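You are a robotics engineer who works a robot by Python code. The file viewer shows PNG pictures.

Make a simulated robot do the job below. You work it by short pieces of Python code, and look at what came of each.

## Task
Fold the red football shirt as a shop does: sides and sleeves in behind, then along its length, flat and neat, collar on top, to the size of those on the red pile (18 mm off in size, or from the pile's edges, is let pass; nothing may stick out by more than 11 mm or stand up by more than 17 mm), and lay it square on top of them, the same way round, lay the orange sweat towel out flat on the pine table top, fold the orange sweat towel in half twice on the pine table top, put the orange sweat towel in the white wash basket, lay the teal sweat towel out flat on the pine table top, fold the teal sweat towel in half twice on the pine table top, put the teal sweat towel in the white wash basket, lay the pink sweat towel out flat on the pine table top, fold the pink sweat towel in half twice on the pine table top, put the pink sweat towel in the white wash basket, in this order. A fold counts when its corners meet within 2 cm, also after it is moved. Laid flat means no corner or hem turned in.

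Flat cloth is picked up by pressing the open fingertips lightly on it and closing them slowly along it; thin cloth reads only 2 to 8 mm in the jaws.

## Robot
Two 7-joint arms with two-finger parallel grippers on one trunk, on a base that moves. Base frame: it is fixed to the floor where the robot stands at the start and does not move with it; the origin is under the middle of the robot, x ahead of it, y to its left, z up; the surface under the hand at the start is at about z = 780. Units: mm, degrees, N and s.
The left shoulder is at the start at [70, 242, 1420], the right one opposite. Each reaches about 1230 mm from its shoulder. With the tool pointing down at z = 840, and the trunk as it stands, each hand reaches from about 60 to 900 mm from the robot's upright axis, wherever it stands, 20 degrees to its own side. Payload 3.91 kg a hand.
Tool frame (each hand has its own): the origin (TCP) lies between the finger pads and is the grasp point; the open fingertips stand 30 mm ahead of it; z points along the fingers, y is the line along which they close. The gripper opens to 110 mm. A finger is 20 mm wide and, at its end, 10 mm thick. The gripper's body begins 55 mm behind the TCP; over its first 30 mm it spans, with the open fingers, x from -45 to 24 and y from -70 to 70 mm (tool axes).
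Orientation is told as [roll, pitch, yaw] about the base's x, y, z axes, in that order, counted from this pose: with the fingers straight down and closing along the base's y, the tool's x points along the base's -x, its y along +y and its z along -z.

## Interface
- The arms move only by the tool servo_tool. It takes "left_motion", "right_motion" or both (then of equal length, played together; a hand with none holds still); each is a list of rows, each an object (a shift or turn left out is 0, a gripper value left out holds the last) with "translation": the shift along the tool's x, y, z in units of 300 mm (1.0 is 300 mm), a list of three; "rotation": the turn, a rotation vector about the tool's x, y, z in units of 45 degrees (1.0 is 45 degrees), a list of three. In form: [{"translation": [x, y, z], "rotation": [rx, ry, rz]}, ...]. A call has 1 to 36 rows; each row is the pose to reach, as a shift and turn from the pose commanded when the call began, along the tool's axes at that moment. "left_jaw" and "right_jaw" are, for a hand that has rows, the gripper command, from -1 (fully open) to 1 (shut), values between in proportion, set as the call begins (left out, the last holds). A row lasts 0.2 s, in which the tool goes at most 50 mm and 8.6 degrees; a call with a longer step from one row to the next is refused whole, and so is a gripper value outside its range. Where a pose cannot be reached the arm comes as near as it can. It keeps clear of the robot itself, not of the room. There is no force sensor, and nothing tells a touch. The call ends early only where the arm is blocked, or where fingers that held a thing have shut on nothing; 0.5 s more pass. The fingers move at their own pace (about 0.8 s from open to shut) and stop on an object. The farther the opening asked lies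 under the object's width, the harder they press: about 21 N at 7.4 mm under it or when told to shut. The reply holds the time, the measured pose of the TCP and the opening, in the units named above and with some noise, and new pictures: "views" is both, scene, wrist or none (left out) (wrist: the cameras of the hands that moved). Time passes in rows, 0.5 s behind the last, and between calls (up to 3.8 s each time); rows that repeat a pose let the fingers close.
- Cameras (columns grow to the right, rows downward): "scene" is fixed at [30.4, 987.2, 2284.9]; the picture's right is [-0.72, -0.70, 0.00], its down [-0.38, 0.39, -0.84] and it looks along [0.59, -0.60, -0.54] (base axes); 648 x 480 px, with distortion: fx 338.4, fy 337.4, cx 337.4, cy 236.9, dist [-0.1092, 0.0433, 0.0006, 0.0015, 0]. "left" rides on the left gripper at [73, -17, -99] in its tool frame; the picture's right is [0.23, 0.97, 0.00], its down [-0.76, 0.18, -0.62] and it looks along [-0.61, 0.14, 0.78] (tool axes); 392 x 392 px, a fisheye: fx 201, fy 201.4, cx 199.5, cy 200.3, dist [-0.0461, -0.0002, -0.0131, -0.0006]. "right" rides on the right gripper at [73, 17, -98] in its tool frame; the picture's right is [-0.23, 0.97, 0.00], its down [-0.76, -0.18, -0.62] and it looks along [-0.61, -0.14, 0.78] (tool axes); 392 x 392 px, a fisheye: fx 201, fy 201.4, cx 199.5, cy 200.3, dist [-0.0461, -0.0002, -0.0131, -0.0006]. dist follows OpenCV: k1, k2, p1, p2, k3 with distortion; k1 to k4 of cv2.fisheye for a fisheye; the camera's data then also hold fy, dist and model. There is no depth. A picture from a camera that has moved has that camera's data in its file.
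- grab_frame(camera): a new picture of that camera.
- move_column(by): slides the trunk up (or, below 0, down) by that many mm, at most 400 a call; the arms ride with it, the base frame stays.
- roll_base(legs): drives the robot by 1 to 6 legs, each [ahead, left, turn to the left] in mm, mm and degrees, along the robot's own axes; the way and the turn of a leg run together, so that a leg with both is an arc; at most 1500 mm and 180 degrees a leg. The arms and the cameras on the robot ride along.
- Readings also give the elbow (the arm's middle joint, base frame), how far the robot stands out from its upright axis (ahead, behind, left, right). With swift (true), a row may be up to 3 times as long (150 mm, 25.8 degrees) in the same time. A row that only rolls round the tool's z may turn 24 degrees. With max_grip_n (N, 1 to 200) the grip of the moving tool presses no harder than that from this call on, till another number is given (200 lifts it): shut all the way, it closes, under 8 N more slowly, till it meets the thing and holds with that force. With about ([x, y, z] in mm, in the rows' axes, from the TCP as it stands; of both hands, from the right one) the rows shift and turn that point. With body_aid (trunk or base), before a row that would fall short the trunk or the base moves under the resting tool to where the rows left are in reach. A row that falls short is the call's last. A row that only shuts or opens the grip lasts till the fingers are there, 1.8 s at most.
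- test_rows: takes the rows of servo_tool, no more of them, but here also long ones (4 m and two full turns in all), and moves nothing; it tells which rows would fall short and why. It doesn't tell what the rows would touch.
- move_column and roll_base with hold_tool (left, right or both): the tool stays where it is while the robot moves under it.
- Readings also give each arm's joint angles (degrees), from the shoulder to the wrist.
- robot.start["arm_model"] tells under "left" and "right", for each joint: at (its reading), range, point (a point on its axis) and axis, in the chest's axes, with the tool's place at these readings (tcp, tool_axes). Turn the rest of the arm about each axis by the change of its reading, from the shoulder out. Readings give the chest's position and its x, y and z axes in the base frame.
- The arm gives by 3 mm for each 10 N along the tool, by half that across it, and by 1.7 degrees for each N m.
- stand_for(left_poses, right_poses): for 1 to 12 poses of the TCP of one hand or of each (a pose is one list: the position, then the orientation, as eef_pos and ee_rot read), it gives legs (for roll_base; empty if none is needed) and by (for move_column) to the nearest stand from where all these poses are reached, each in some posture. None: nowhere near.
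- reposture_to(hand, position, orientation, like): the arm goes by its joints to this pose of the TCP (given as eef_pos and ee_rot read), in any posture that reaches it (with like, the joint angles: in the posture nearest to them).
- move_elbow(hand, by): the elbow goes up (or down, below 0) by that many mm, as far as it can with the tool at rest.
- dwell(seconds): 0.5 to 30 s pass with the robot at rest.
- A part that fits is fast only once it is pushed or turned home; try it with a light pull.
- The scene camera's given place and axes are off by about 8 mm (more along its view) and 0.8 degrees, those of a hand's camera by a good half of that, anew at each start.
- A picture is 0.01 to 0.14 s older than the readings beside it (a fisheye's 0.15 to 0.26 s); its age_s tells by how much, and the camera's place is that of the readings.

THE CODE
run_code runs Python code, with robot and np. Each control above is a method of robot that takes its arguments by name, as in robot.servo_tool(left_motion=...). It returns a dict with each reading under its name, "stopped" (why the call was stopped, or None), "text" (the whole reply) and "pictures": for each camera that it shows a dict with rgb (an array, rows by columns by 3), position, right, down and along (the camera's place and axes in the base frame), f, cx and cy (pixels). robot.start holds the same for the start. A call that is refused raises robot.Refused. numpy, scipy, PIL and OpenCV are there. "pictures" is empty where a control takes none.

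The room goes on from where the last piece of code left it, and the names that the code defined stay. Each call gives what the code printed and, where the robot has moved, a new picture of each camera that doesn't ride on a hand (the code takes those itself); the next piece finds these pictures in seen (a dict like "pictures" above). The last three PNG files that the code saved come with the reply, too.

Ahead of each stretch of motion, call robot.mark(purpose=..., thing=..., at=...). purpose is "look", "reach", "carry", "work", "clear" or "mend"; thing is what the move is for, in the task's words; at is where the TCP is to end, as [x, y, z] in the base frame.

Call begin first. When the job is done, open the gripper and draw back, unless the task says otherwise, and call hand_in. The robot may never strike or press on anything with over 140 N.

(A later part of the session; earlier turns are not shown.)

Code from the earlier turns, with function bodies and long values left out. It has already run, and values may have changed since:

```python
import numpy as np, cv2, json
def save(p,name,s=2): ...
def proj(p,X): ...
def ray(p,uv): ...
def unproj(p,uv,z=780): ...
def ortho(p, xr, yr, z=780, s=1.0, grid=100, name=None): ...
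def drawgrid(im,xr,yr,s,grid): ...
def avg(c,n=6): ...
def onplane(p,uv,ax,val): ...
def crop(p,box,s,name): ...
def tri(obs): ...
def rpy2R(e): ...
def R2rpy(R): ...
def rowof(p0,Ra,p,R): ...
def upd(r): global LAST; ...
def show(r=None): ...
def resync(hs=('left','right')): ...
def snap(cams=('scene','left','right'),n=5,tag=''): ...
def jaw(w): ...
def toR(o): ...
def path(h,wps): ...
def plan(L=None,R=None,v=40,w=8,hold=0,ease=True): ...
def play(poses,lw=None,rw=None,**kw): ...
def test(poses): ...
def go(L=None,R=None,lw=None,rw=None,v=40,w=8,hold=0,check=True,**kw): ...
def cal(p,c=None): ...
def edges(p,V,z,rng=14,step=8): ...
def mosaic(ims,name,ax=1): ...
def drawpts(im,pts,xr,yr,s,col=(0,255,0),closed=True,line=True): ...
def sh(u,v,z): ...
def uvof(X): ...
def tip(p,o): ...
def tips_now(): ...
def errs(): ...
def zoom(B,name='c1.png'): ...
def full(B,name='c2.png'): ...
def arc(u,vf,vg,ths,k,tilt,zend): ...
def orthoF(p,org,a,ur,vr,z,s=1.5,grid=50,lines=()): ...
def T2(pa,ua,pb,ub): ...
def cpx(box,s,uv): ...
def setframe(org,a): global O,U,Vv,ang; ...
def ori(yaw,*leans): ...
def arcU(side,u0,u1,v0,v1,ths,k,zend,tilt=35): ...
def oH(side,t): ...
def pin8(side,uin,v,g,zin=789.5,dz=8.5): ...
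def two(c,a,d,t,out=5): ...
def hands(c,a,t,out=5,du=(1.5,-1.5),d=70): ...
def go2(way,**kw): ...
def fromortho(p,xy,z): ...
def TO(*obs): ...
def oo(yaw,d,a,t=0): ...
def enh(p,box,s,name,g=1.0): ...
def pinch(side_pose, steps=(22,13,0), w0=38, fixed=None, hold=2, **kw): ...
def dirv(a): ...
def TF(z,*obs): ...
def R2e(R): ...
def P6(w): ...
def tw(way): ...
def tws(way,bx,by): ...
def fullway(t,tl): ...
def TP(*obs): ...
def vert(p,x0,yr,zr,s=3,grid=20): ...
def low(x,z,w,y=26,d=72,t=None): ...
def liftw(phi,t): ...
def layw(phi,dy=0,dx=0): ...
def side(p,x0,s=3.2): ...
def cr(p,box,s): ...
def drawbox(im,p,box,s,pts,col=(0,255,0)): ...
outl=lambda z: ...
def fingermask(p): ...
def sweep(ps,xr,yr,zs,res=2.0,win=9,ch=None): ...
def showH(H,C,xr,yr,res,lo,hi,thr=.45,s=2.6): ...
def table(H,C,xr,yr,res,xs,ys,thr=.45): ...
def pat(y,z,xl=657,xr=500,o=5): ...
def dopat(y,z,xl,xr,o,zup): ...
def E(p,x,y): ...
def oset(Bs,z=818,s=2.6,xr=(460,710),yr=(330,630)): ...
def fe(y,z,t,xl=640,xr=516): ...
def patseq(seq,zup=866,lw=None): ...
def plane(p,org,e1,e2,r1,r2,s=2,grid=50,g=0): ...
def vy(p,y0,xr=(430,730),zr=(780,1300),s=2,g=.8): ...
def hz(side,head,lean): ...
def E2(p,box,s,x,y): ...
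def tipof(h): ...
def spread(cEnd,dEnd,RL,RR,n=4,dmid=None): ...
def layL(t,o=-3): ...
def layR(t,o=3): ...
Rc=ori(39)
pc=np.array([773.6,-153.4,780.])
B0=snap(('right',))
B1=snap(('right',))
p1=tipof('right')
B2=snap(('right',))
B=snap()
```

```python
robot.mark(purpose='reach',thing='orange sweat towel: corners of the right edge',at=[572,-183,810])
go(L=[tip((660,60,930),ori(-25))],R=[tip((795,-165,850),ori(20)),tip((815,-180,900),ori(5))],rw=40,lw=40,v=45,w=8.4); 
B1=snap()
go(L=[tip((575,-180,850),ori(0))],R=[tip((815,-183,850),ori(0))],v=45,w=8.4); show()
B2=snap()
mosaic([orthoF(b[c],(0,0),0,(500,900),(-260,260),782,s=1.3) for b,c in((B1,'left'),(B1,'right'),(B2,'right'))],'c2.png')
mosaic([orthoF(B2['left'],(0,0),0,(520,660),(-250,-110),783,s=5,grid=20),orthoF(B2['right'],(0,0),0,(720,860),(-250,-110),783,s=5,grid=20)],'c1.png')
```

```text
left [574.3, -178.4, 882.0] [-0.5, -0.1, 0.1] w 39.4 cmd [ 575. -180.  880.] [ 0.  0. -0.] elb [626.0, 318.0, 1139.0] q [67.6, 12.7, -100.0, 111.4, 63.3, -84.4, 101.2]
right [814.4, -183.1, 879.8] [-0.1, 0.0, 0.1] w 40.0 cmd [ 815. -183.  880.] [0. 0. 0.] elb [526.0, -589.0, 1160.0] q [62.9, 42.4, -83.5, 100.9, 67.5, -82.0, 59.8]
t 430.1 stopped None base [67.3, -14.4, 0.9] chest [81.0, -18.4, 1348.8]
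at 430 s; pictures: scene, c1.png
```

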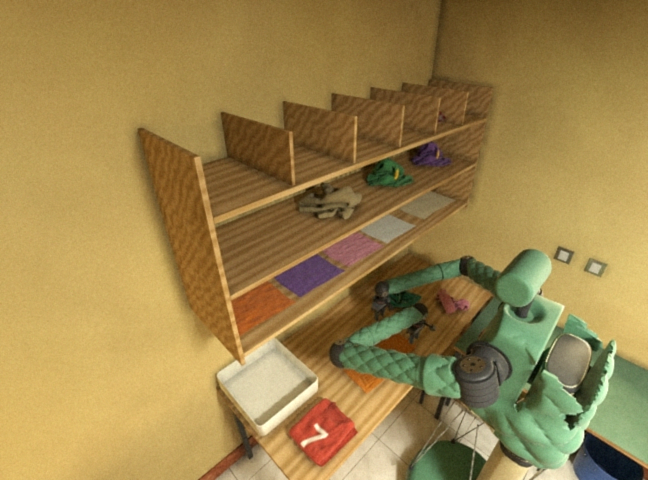

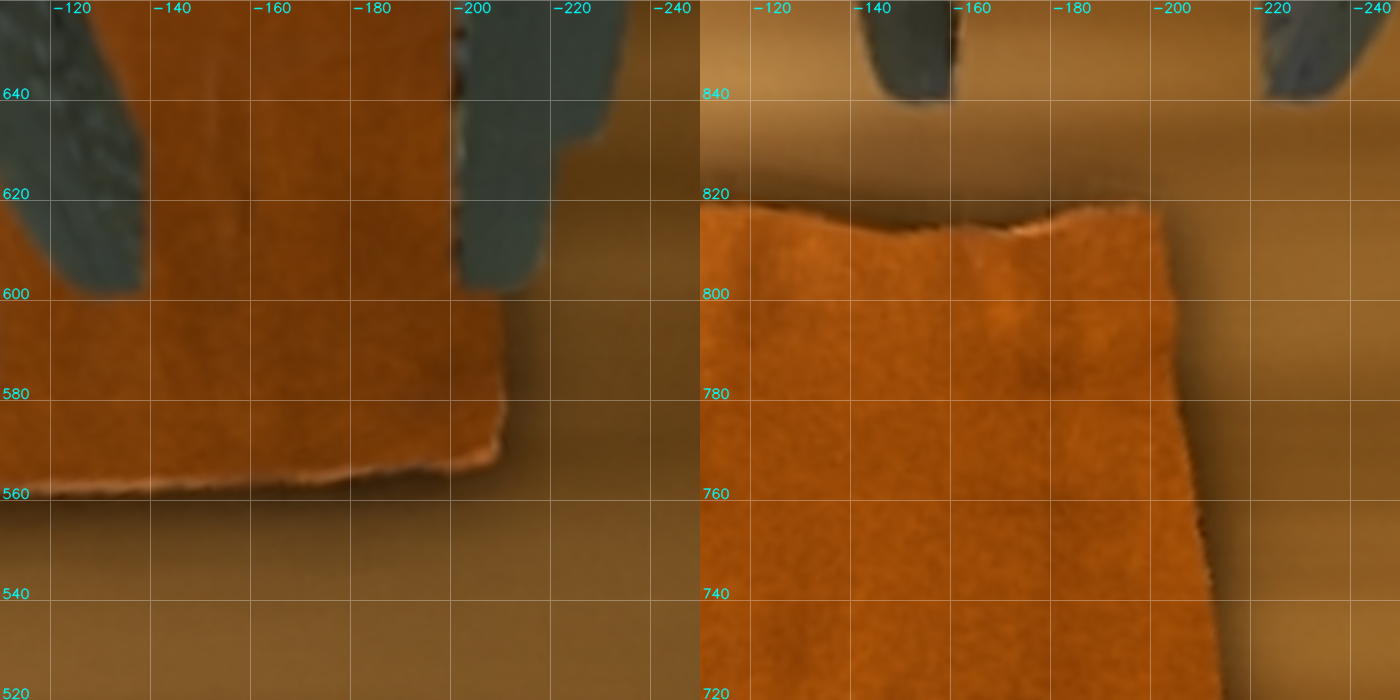

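View /workdir/runs/start0/c2.png

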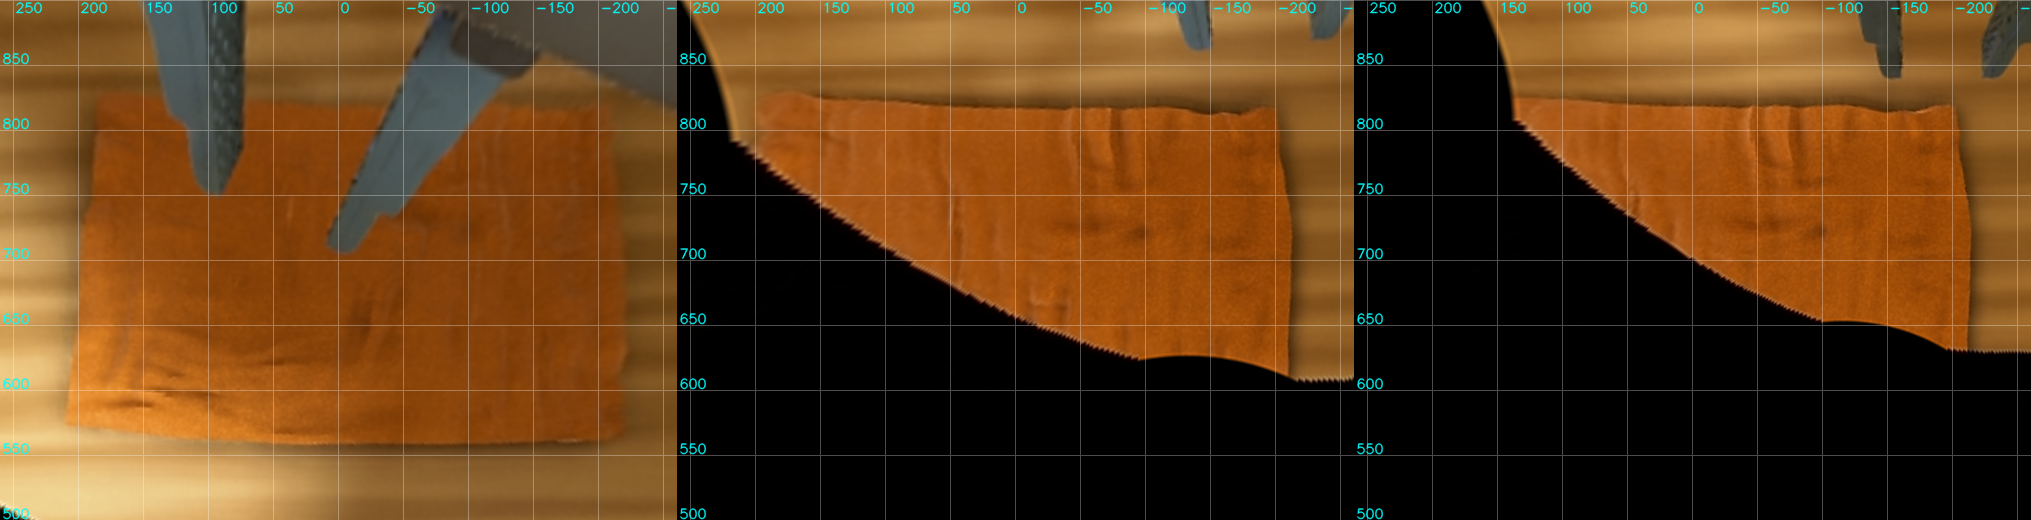

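```python
R0=ori(0)
pL=np.array([580,-184,780.]); pR=np.array([805,-176,780.])
go(L=[tip(pL+[0,0,20],R0),tip(pL,R0)],R=[tip(pR+[0,0,20],R0),tip(pR,R0)],v=30)
B0=snap(('left','right'))
pinch({'left':(pL,R0),'right':(pR,R0)},steps=(24,13,0),w0=40,fixed={'left':dirv(90),'right':dirv(90)}); show()
B1=snap(('left','right'))
mosaic([np.concatenate([enh(b[h],(110,90,290,240),4,None,g=.6) for h in('left','right')],1) for b in(B0,B1)],'c1.png',0)
```

```text
left [579.5, -165.5, 813.7] [-0.4, -0.1, -0.2] w 4.3 cmd [ 580. -166.  810.] [0. 0. 0.] elb [609.0, 327.0, 1110.0] q [64.1, 13.6, -103.1, 107.2, 59.1, -80.1, 98.3]
right [805.2, -158.6, 813.6] [0.1, -0.1, 0.0] w 7.6 cmd [ 805. -158.  810.] [0. 0. 0.] elb [527.0, -564.0, 1124.0] q [58.8, 39.1, -84.7, 97.2, 63.4, -78.5, 60.5]
t 433.7 stopped None base [67.3, -14.4, 0.9] chest [79.5, -18.5, 1349.8]
at 434 s; pictures: scene, c1.png
```

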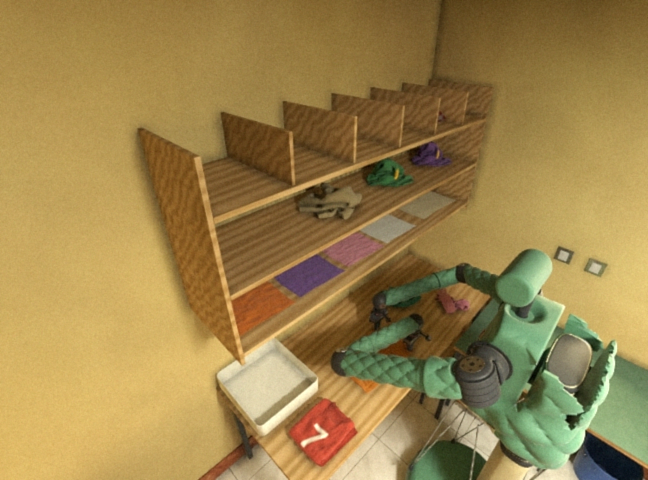

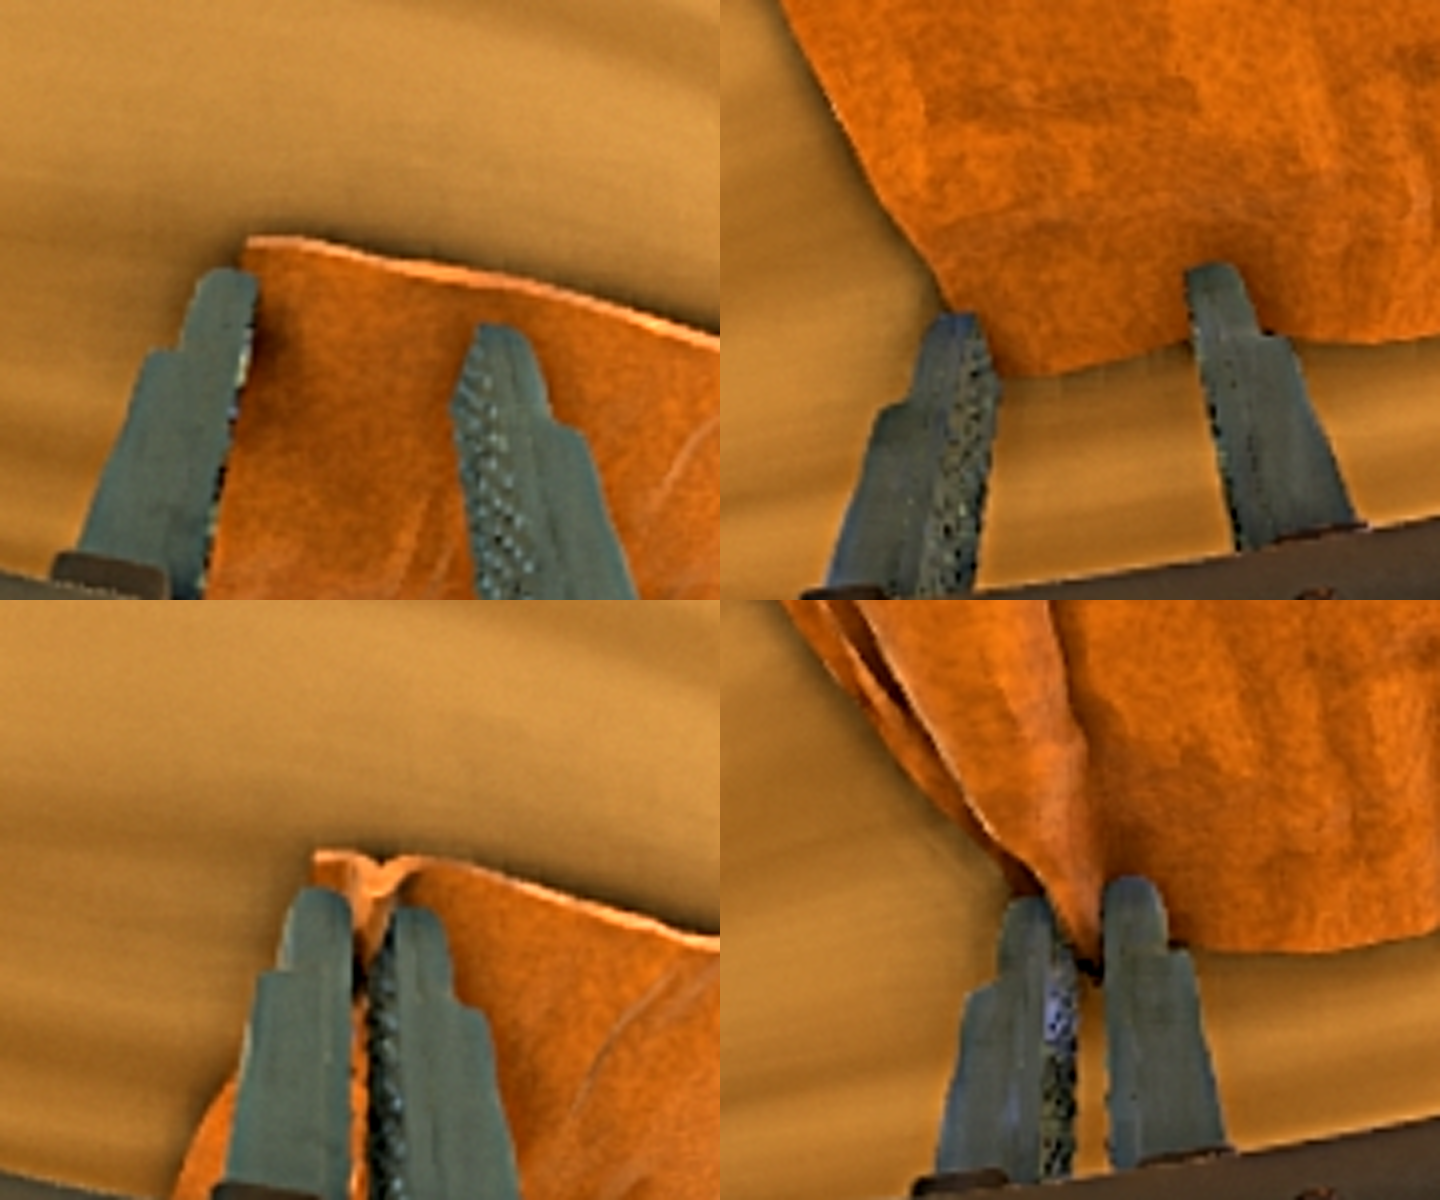

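```python
def farc(p0,p1,ths,k,zend,tilt,yaw=0,z0=784,lead=None,extra=None):
    """tip poses of a fold arc from p0 to p1 (xy); the wrist leans toward `lead` (deg) at the end"""
    p0=np.array(p0[:2],float); p1=np.array(p1[:2],float); r=np.linalg.norm(p1-p0)/2; out=[]
    if lead is None: lead=np.degrees(np.arctan2(*(p1-p0)[::-1]))
    for th in ths:
        t=np.radians(th); f=(1-np.cos(t))/2; xy=p0+(p1-p0)*f
        ls=([extra] if extra else [])+[(lead,tilt*np.clip((th-40)/140,0,1))]
        out.append(tip((xy[0],xy[1],z0+k*r*np.sin(t)+(zend-z0)*th/180),ori(yaw,*ls)))
    return out
ths=[15,35,60,90,120,145,162]
aL=farc((580,-166),(586,162),ths,.82,792,32,lead=90); aR=farc((805,-158),(813,138),ths,.85,792,32,lead=90)
robot.mark(purpose='work',thing='orange sweat towel: first fold',at=[586,175,820])
go(L=aL,R=aR,v=32,w=8); show()
B=snap(); full(B)
mosaic([orthoF(B[c],(0,0),0,(500,900),(-100,280),784,s=1.7) for c in('scene','left','right')],'c1.png')
```

```text
left [585.6, 169.9, 858.7] [-28.3, -0.2, -0.1] w 4.3 cmd [585.9 168.  859.3] [-27.9   0.    0. ] elb [380.0, 686.0, 1197.0] q [59.6, 60.9, -96.2, 125.3, 70.3, -47.0, 62.6]
right [812.5, 144.8, 857.5] [-27.7, -0.2, 0.3] w 5.4 cmd [812.8 144.8 856.6] [-27.9   0.    0. ] elb [642.0, -233.0, 1144.0] q [68.0, 2.1, -94.9, 73.4, 62.4, -105.1, 74.7]
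t 437.9 stopped None base [67.3, -14.4, 0.9] chest [80.3, -10.4, 1349.1]
at 438 s; pictures: scene, c2.png, c1.png
```

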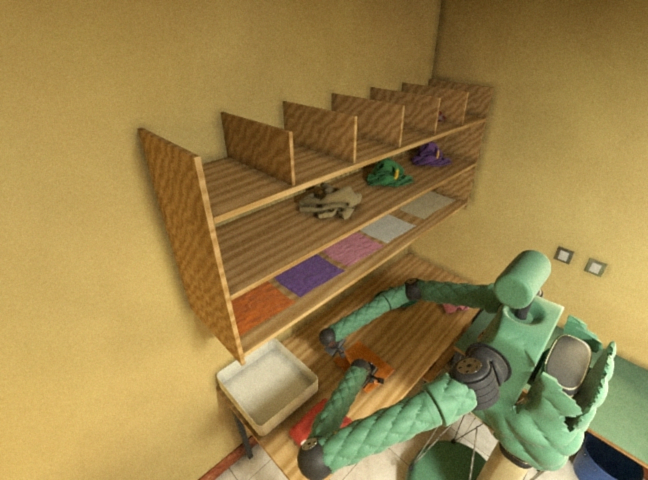

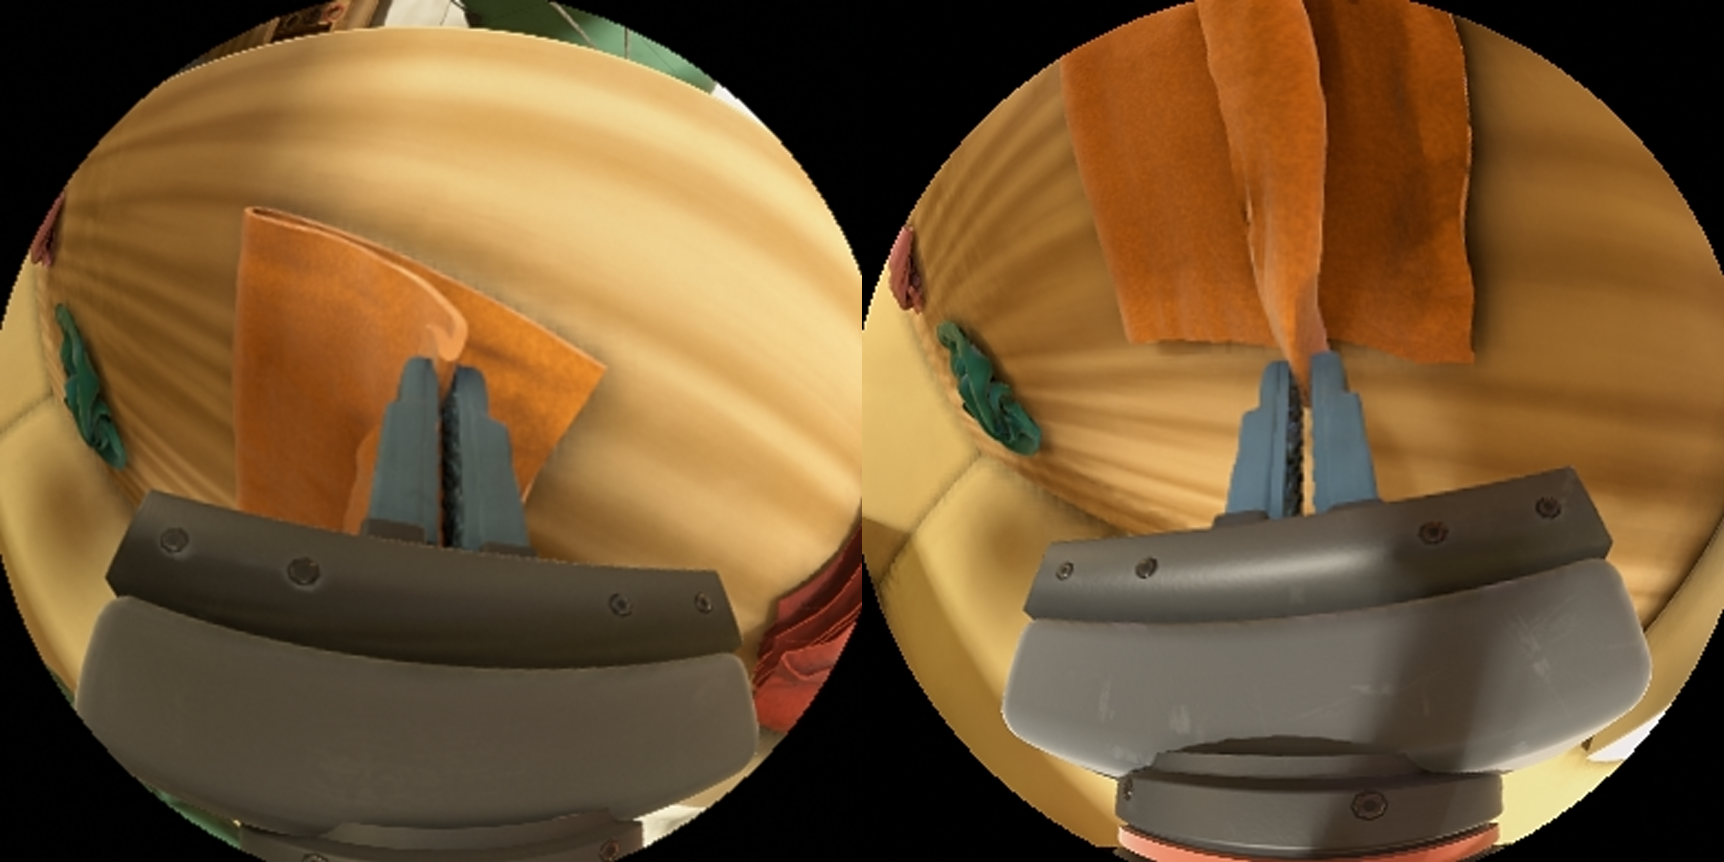

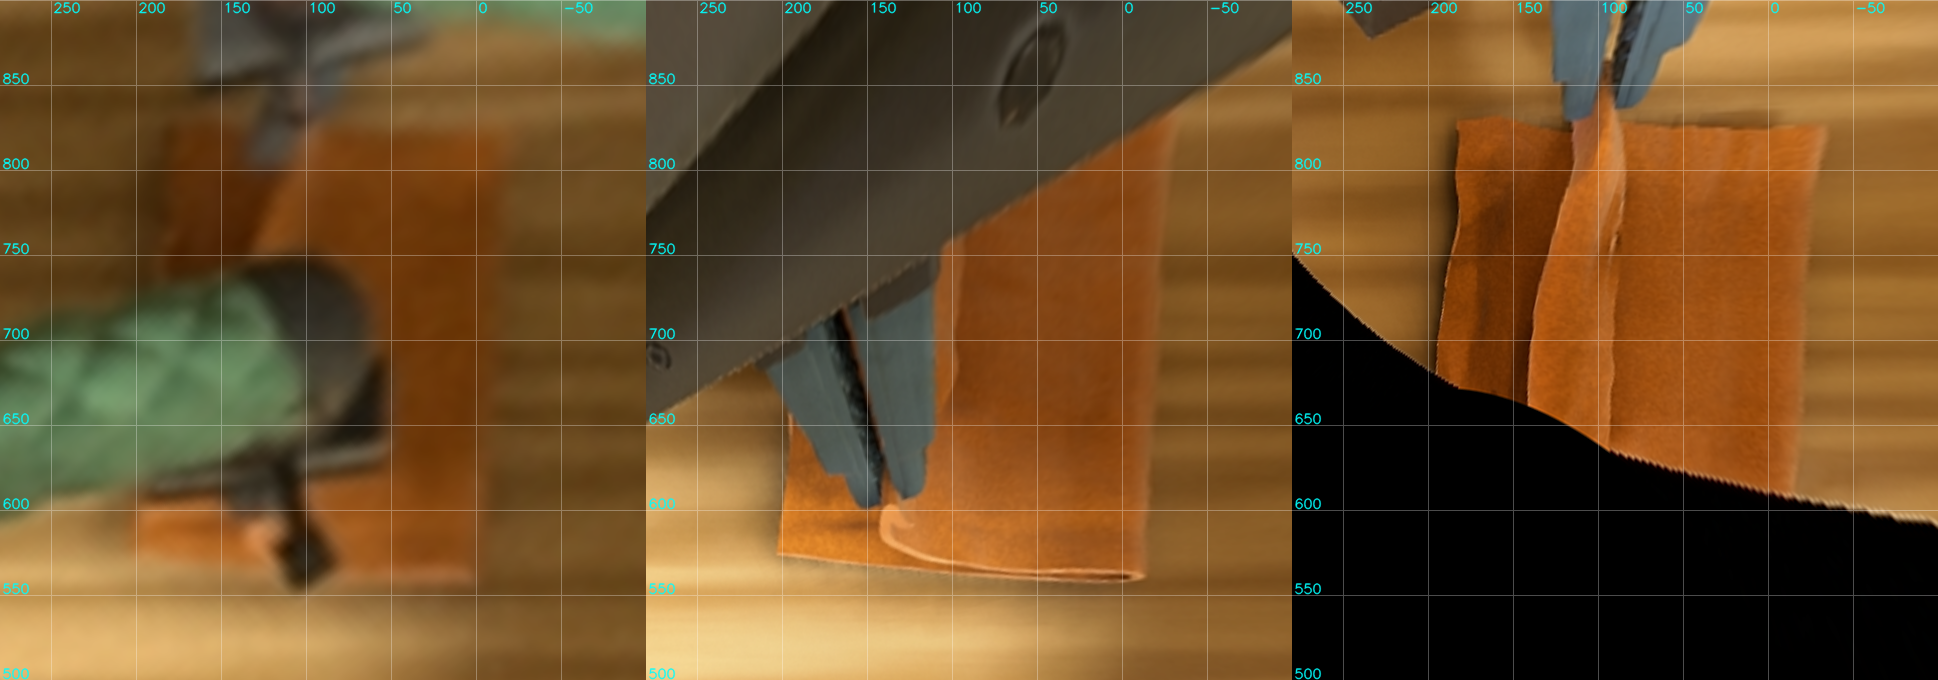

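View /workdir/runs/start0/c1.png

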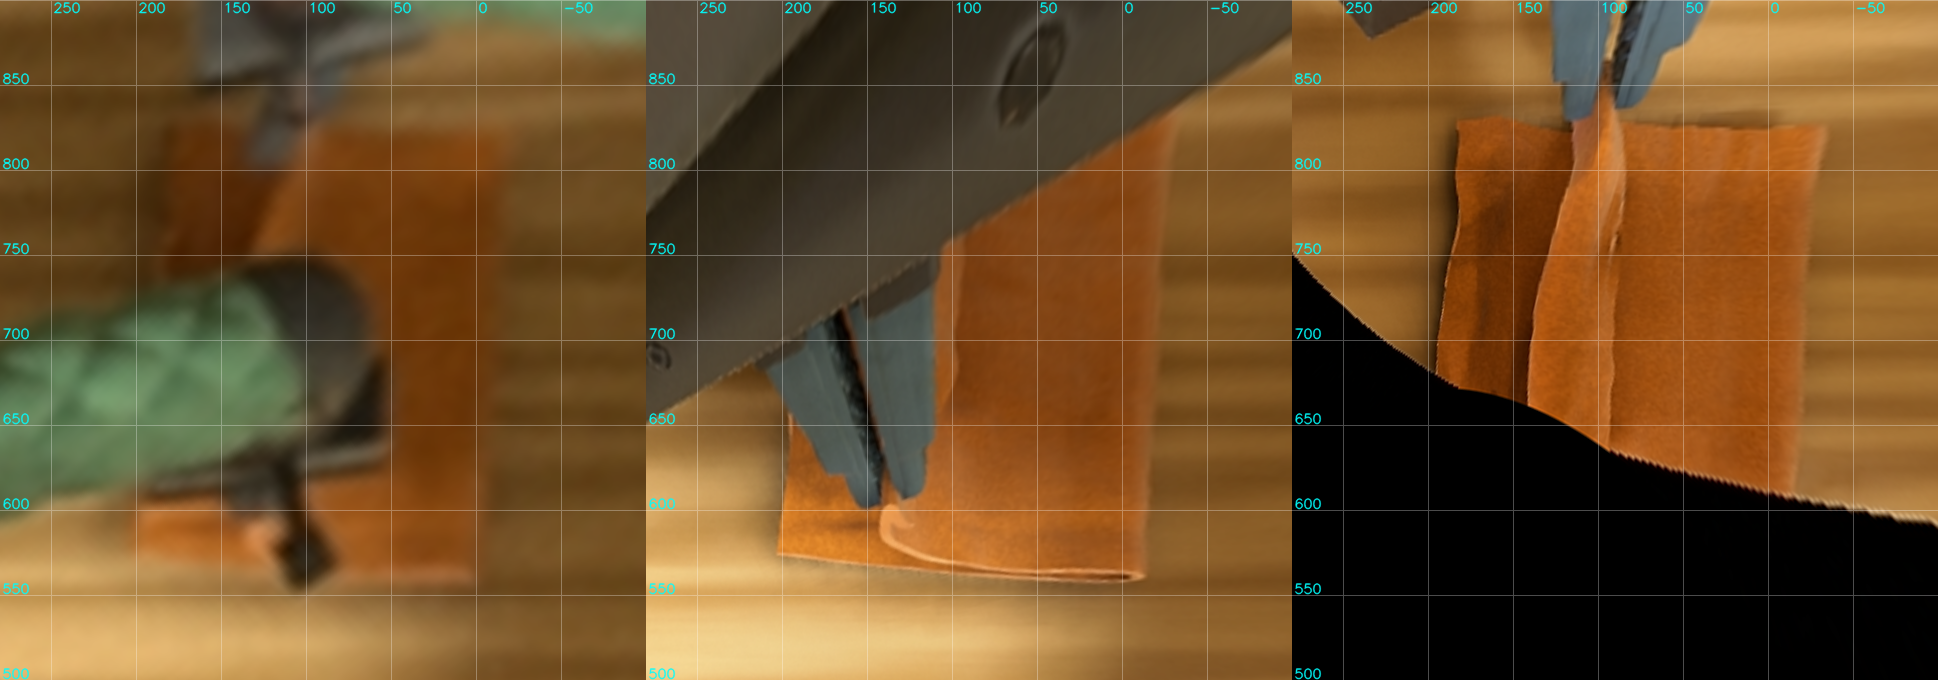

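```python
qL=np.array([586,159,793.]); qR=np.array([814,139,793.])
go(L=[tip(qL,ori(0,(90,32)))],R=[tip(qR,ori(0,(90,32)))],v=20)
B0=snap(('left','right'))
go(L=[tip(qL+[0,18,-2],ori(0,(90,8)))],R=[tip(qR+[0,18,-2],ori(0,(90,8)))],lw=42,rw=42,v=20,w=8,hold=1); show()
B1=snap(('left','right'))
mosaic([np.concatenate([enh(b[h],(90,40,310,240),4,None,g=.6) for h in('left','right')],1) for b in(B0,B1)],'c1.png',0)
```

```text
left [586.0, 182.1, 820.6] [-8.5, -0.3, -0.3] w 42.1 cmd [586.  181.2 820.7] [-8.  0.  0.] elb [426.0, 653.0, 1184.0] q [62.3, 54.9, -101.1, 124.2, 57.9, -64.3, 74.5]
right [813.7, 161.0, 821.4] [-7.9, 0.0, 0.2] w 41.6 cmd [814.  161.2 820.7] [-8.  0.  0.] elb [627.0, -276.0, 1109.0] q [63.7, 6.7, -90.0, 76.7, 62.3, -88.6, 72.9]
t 441.0 stopped None base [67.3, -14.4, 0.9] chest [80.5, -11.1, 1347.9]
at 441 s; pictures: scene, c1.png
```

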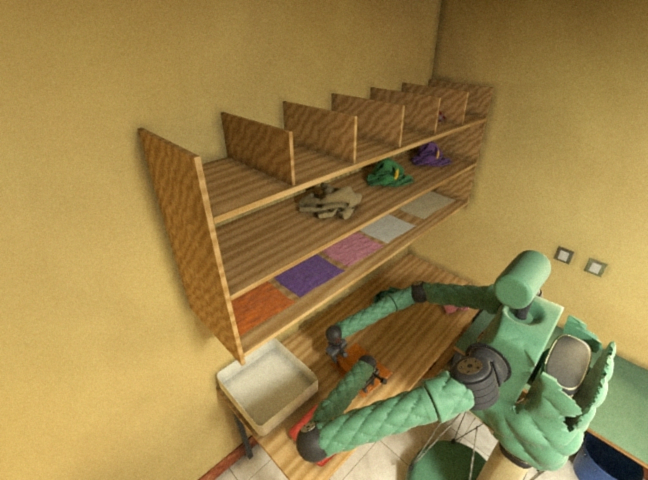

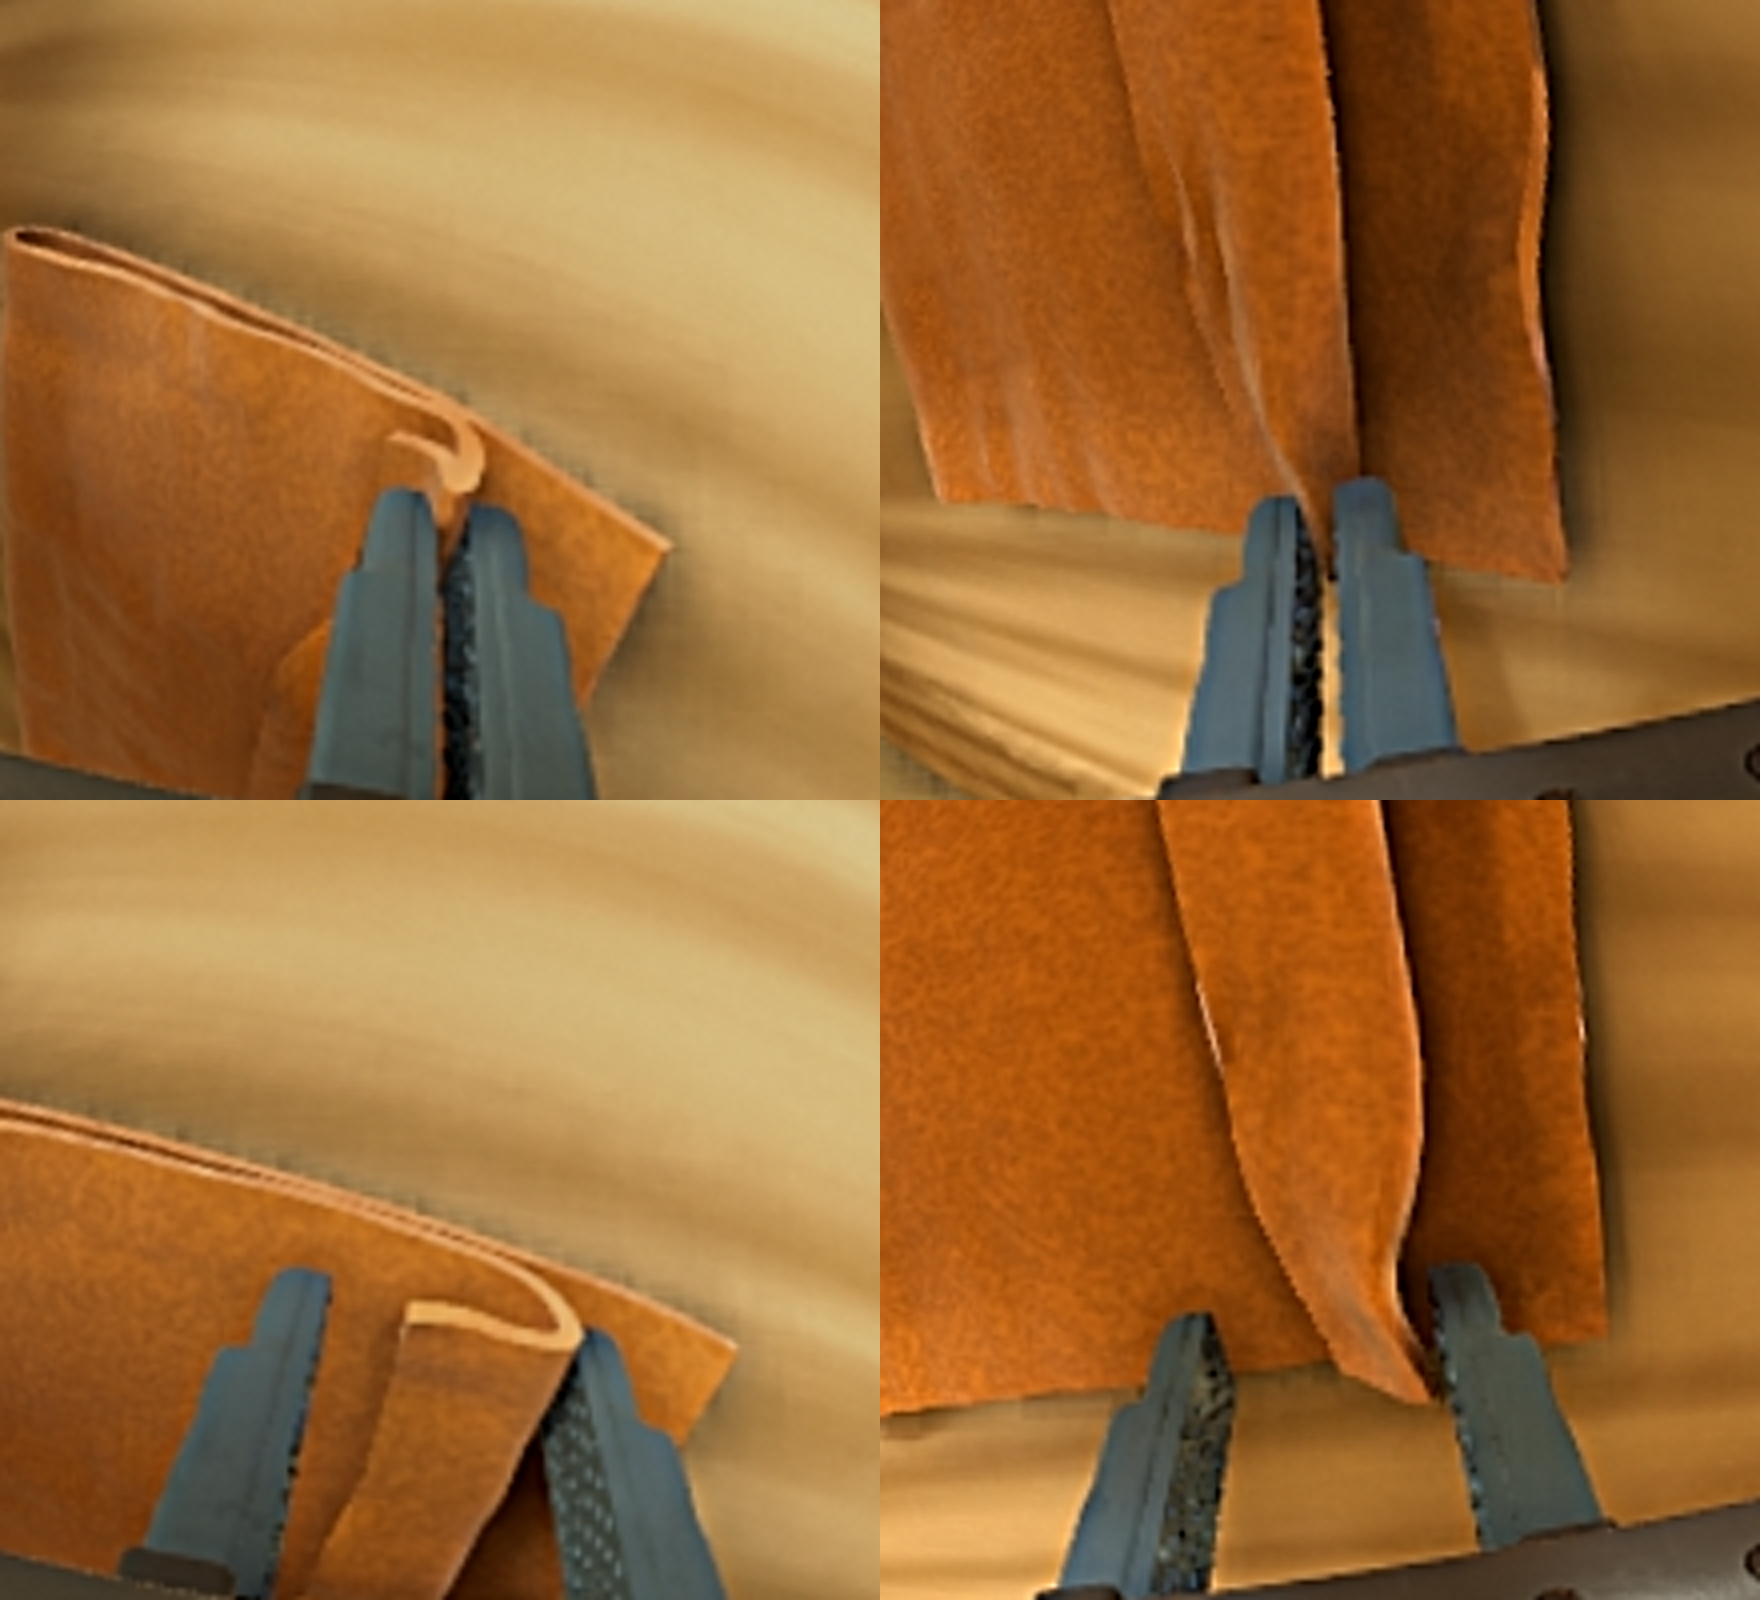

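```python
mosaic([orthoF(B1['left'],(0,0),0,(540,700),(90,250),784,s=4.5,grid=20),orthoF(B1['right'],(0,0),0,(700,860),(70,230),784,s=4.5,grid=20)],'c2.png')
a=tipof('left'); b=tipof('right')
go(L=[tip(a+[0,12,-3],ori(0)),tip(a+[0,35,-1],ori(0)),tip(a+[0,58,0],ori(0))],R=[tip(b+[-3,12,-3],ori(0)),tip(b+[-3,35,-1],ori(0)),tip(b+[-3,58,0],ori(0))],v=14,w=8); show()
B2=snap(('left','right'))
mosaic([enh(B2[h],(60,20,280,240),4,None,g=.6) for h in('left','right')],'c1.png')
```

```text
left [586.1, 235.8, 820.6] [-0.3, -0.2, 0.0] w 42.4 cmd [586. 235. 821.] [0. 0. 0.] elb [411.0, 669.0, 1199.0] q [63.4, 57.5, -102.3, 124.2, 56.5, -70.7, 73.2]
right [811.1, 214.6, 821.1] [-0.2, -0.2, 0.1] w 41.6 cmd [811. 215. 821.] [0. 0. 0.] elb [621.0, -250.0, 1097.0] q [62.0, 3.9, -87.6, 74.4, 62.2, -82.8, 72.4]
t 443.7 stopped None base [67.3, -14.5, 0.9] chest [80.1, -10.3, 1349.1]
at 444 s; pictures: scene, c2.png, c1.png
```

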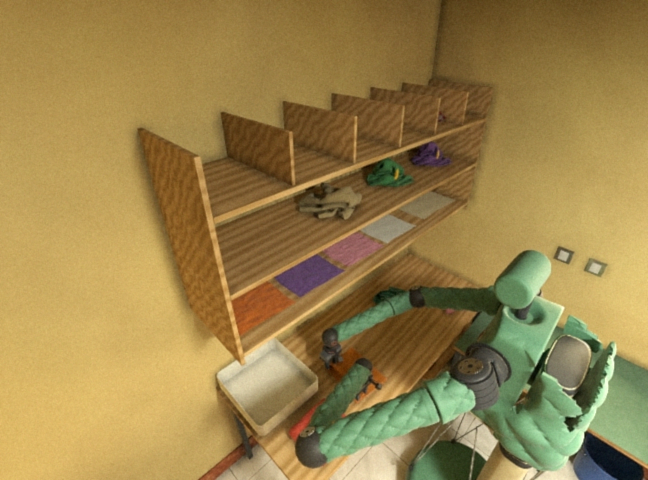

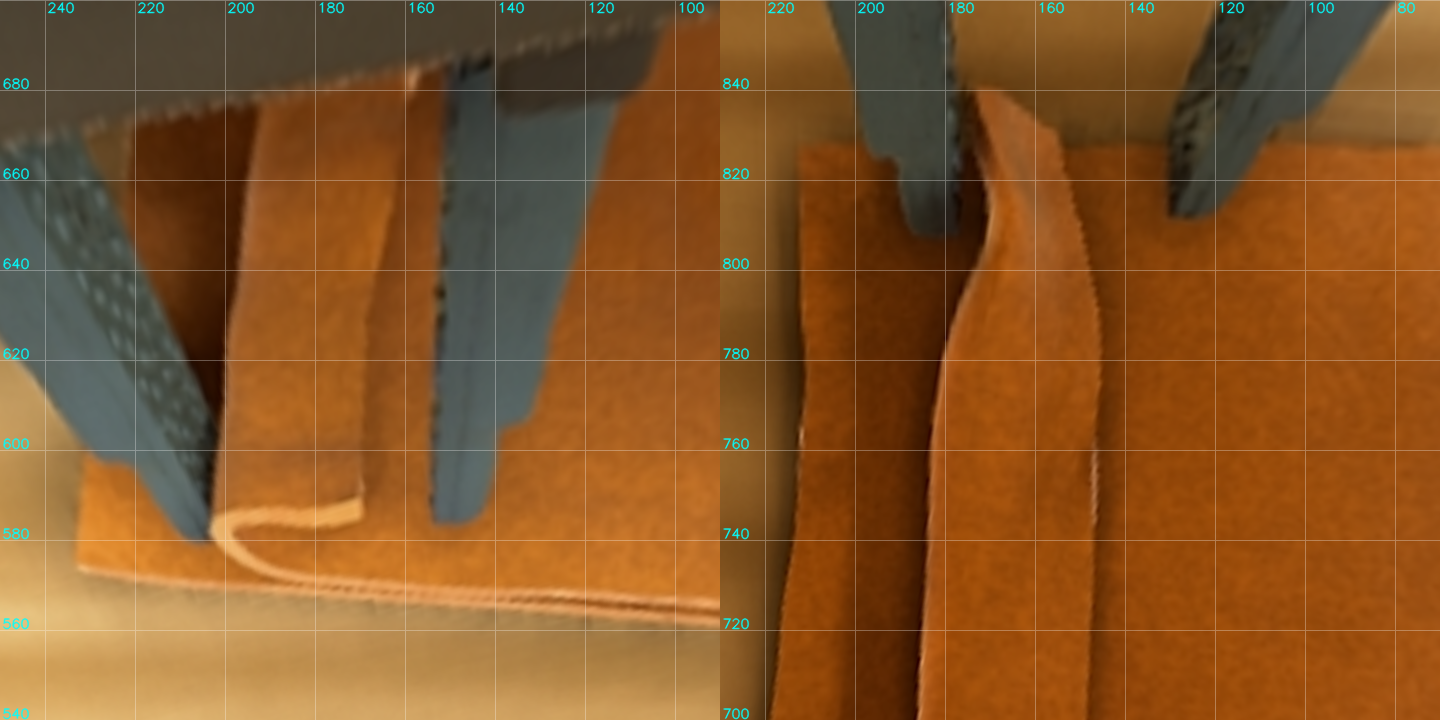

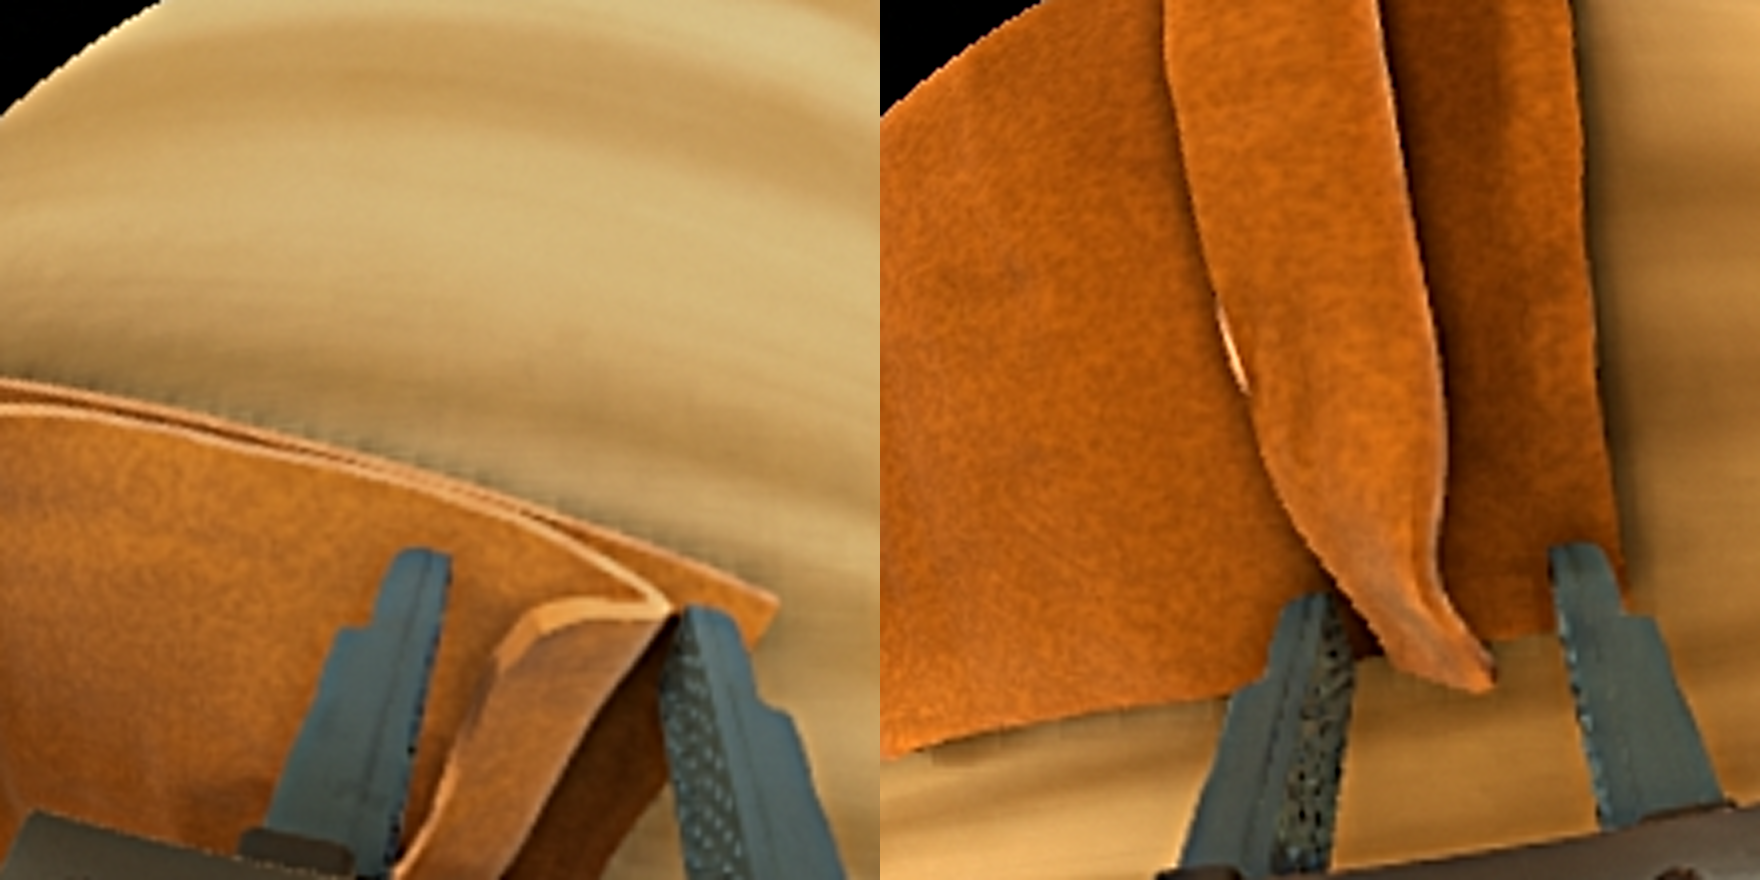

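```python
B=snap()
mosaic([orthoF(B['left'],(0,0),0,(540,700),(150,310),784,s=4.5,grid=20),orthoF(B['right'],(0,0),0,(700,860),(130,290),784,s=4.5,grid=20)],'c2.png')
mosaic([orthoF(B[c],(0,0),0,(500,900),(-20,360),784,s=1.7) for c in('scene','left','right')],'c1.png')
```

```text
at 444 s; pictures: c2.png, c1.png
```

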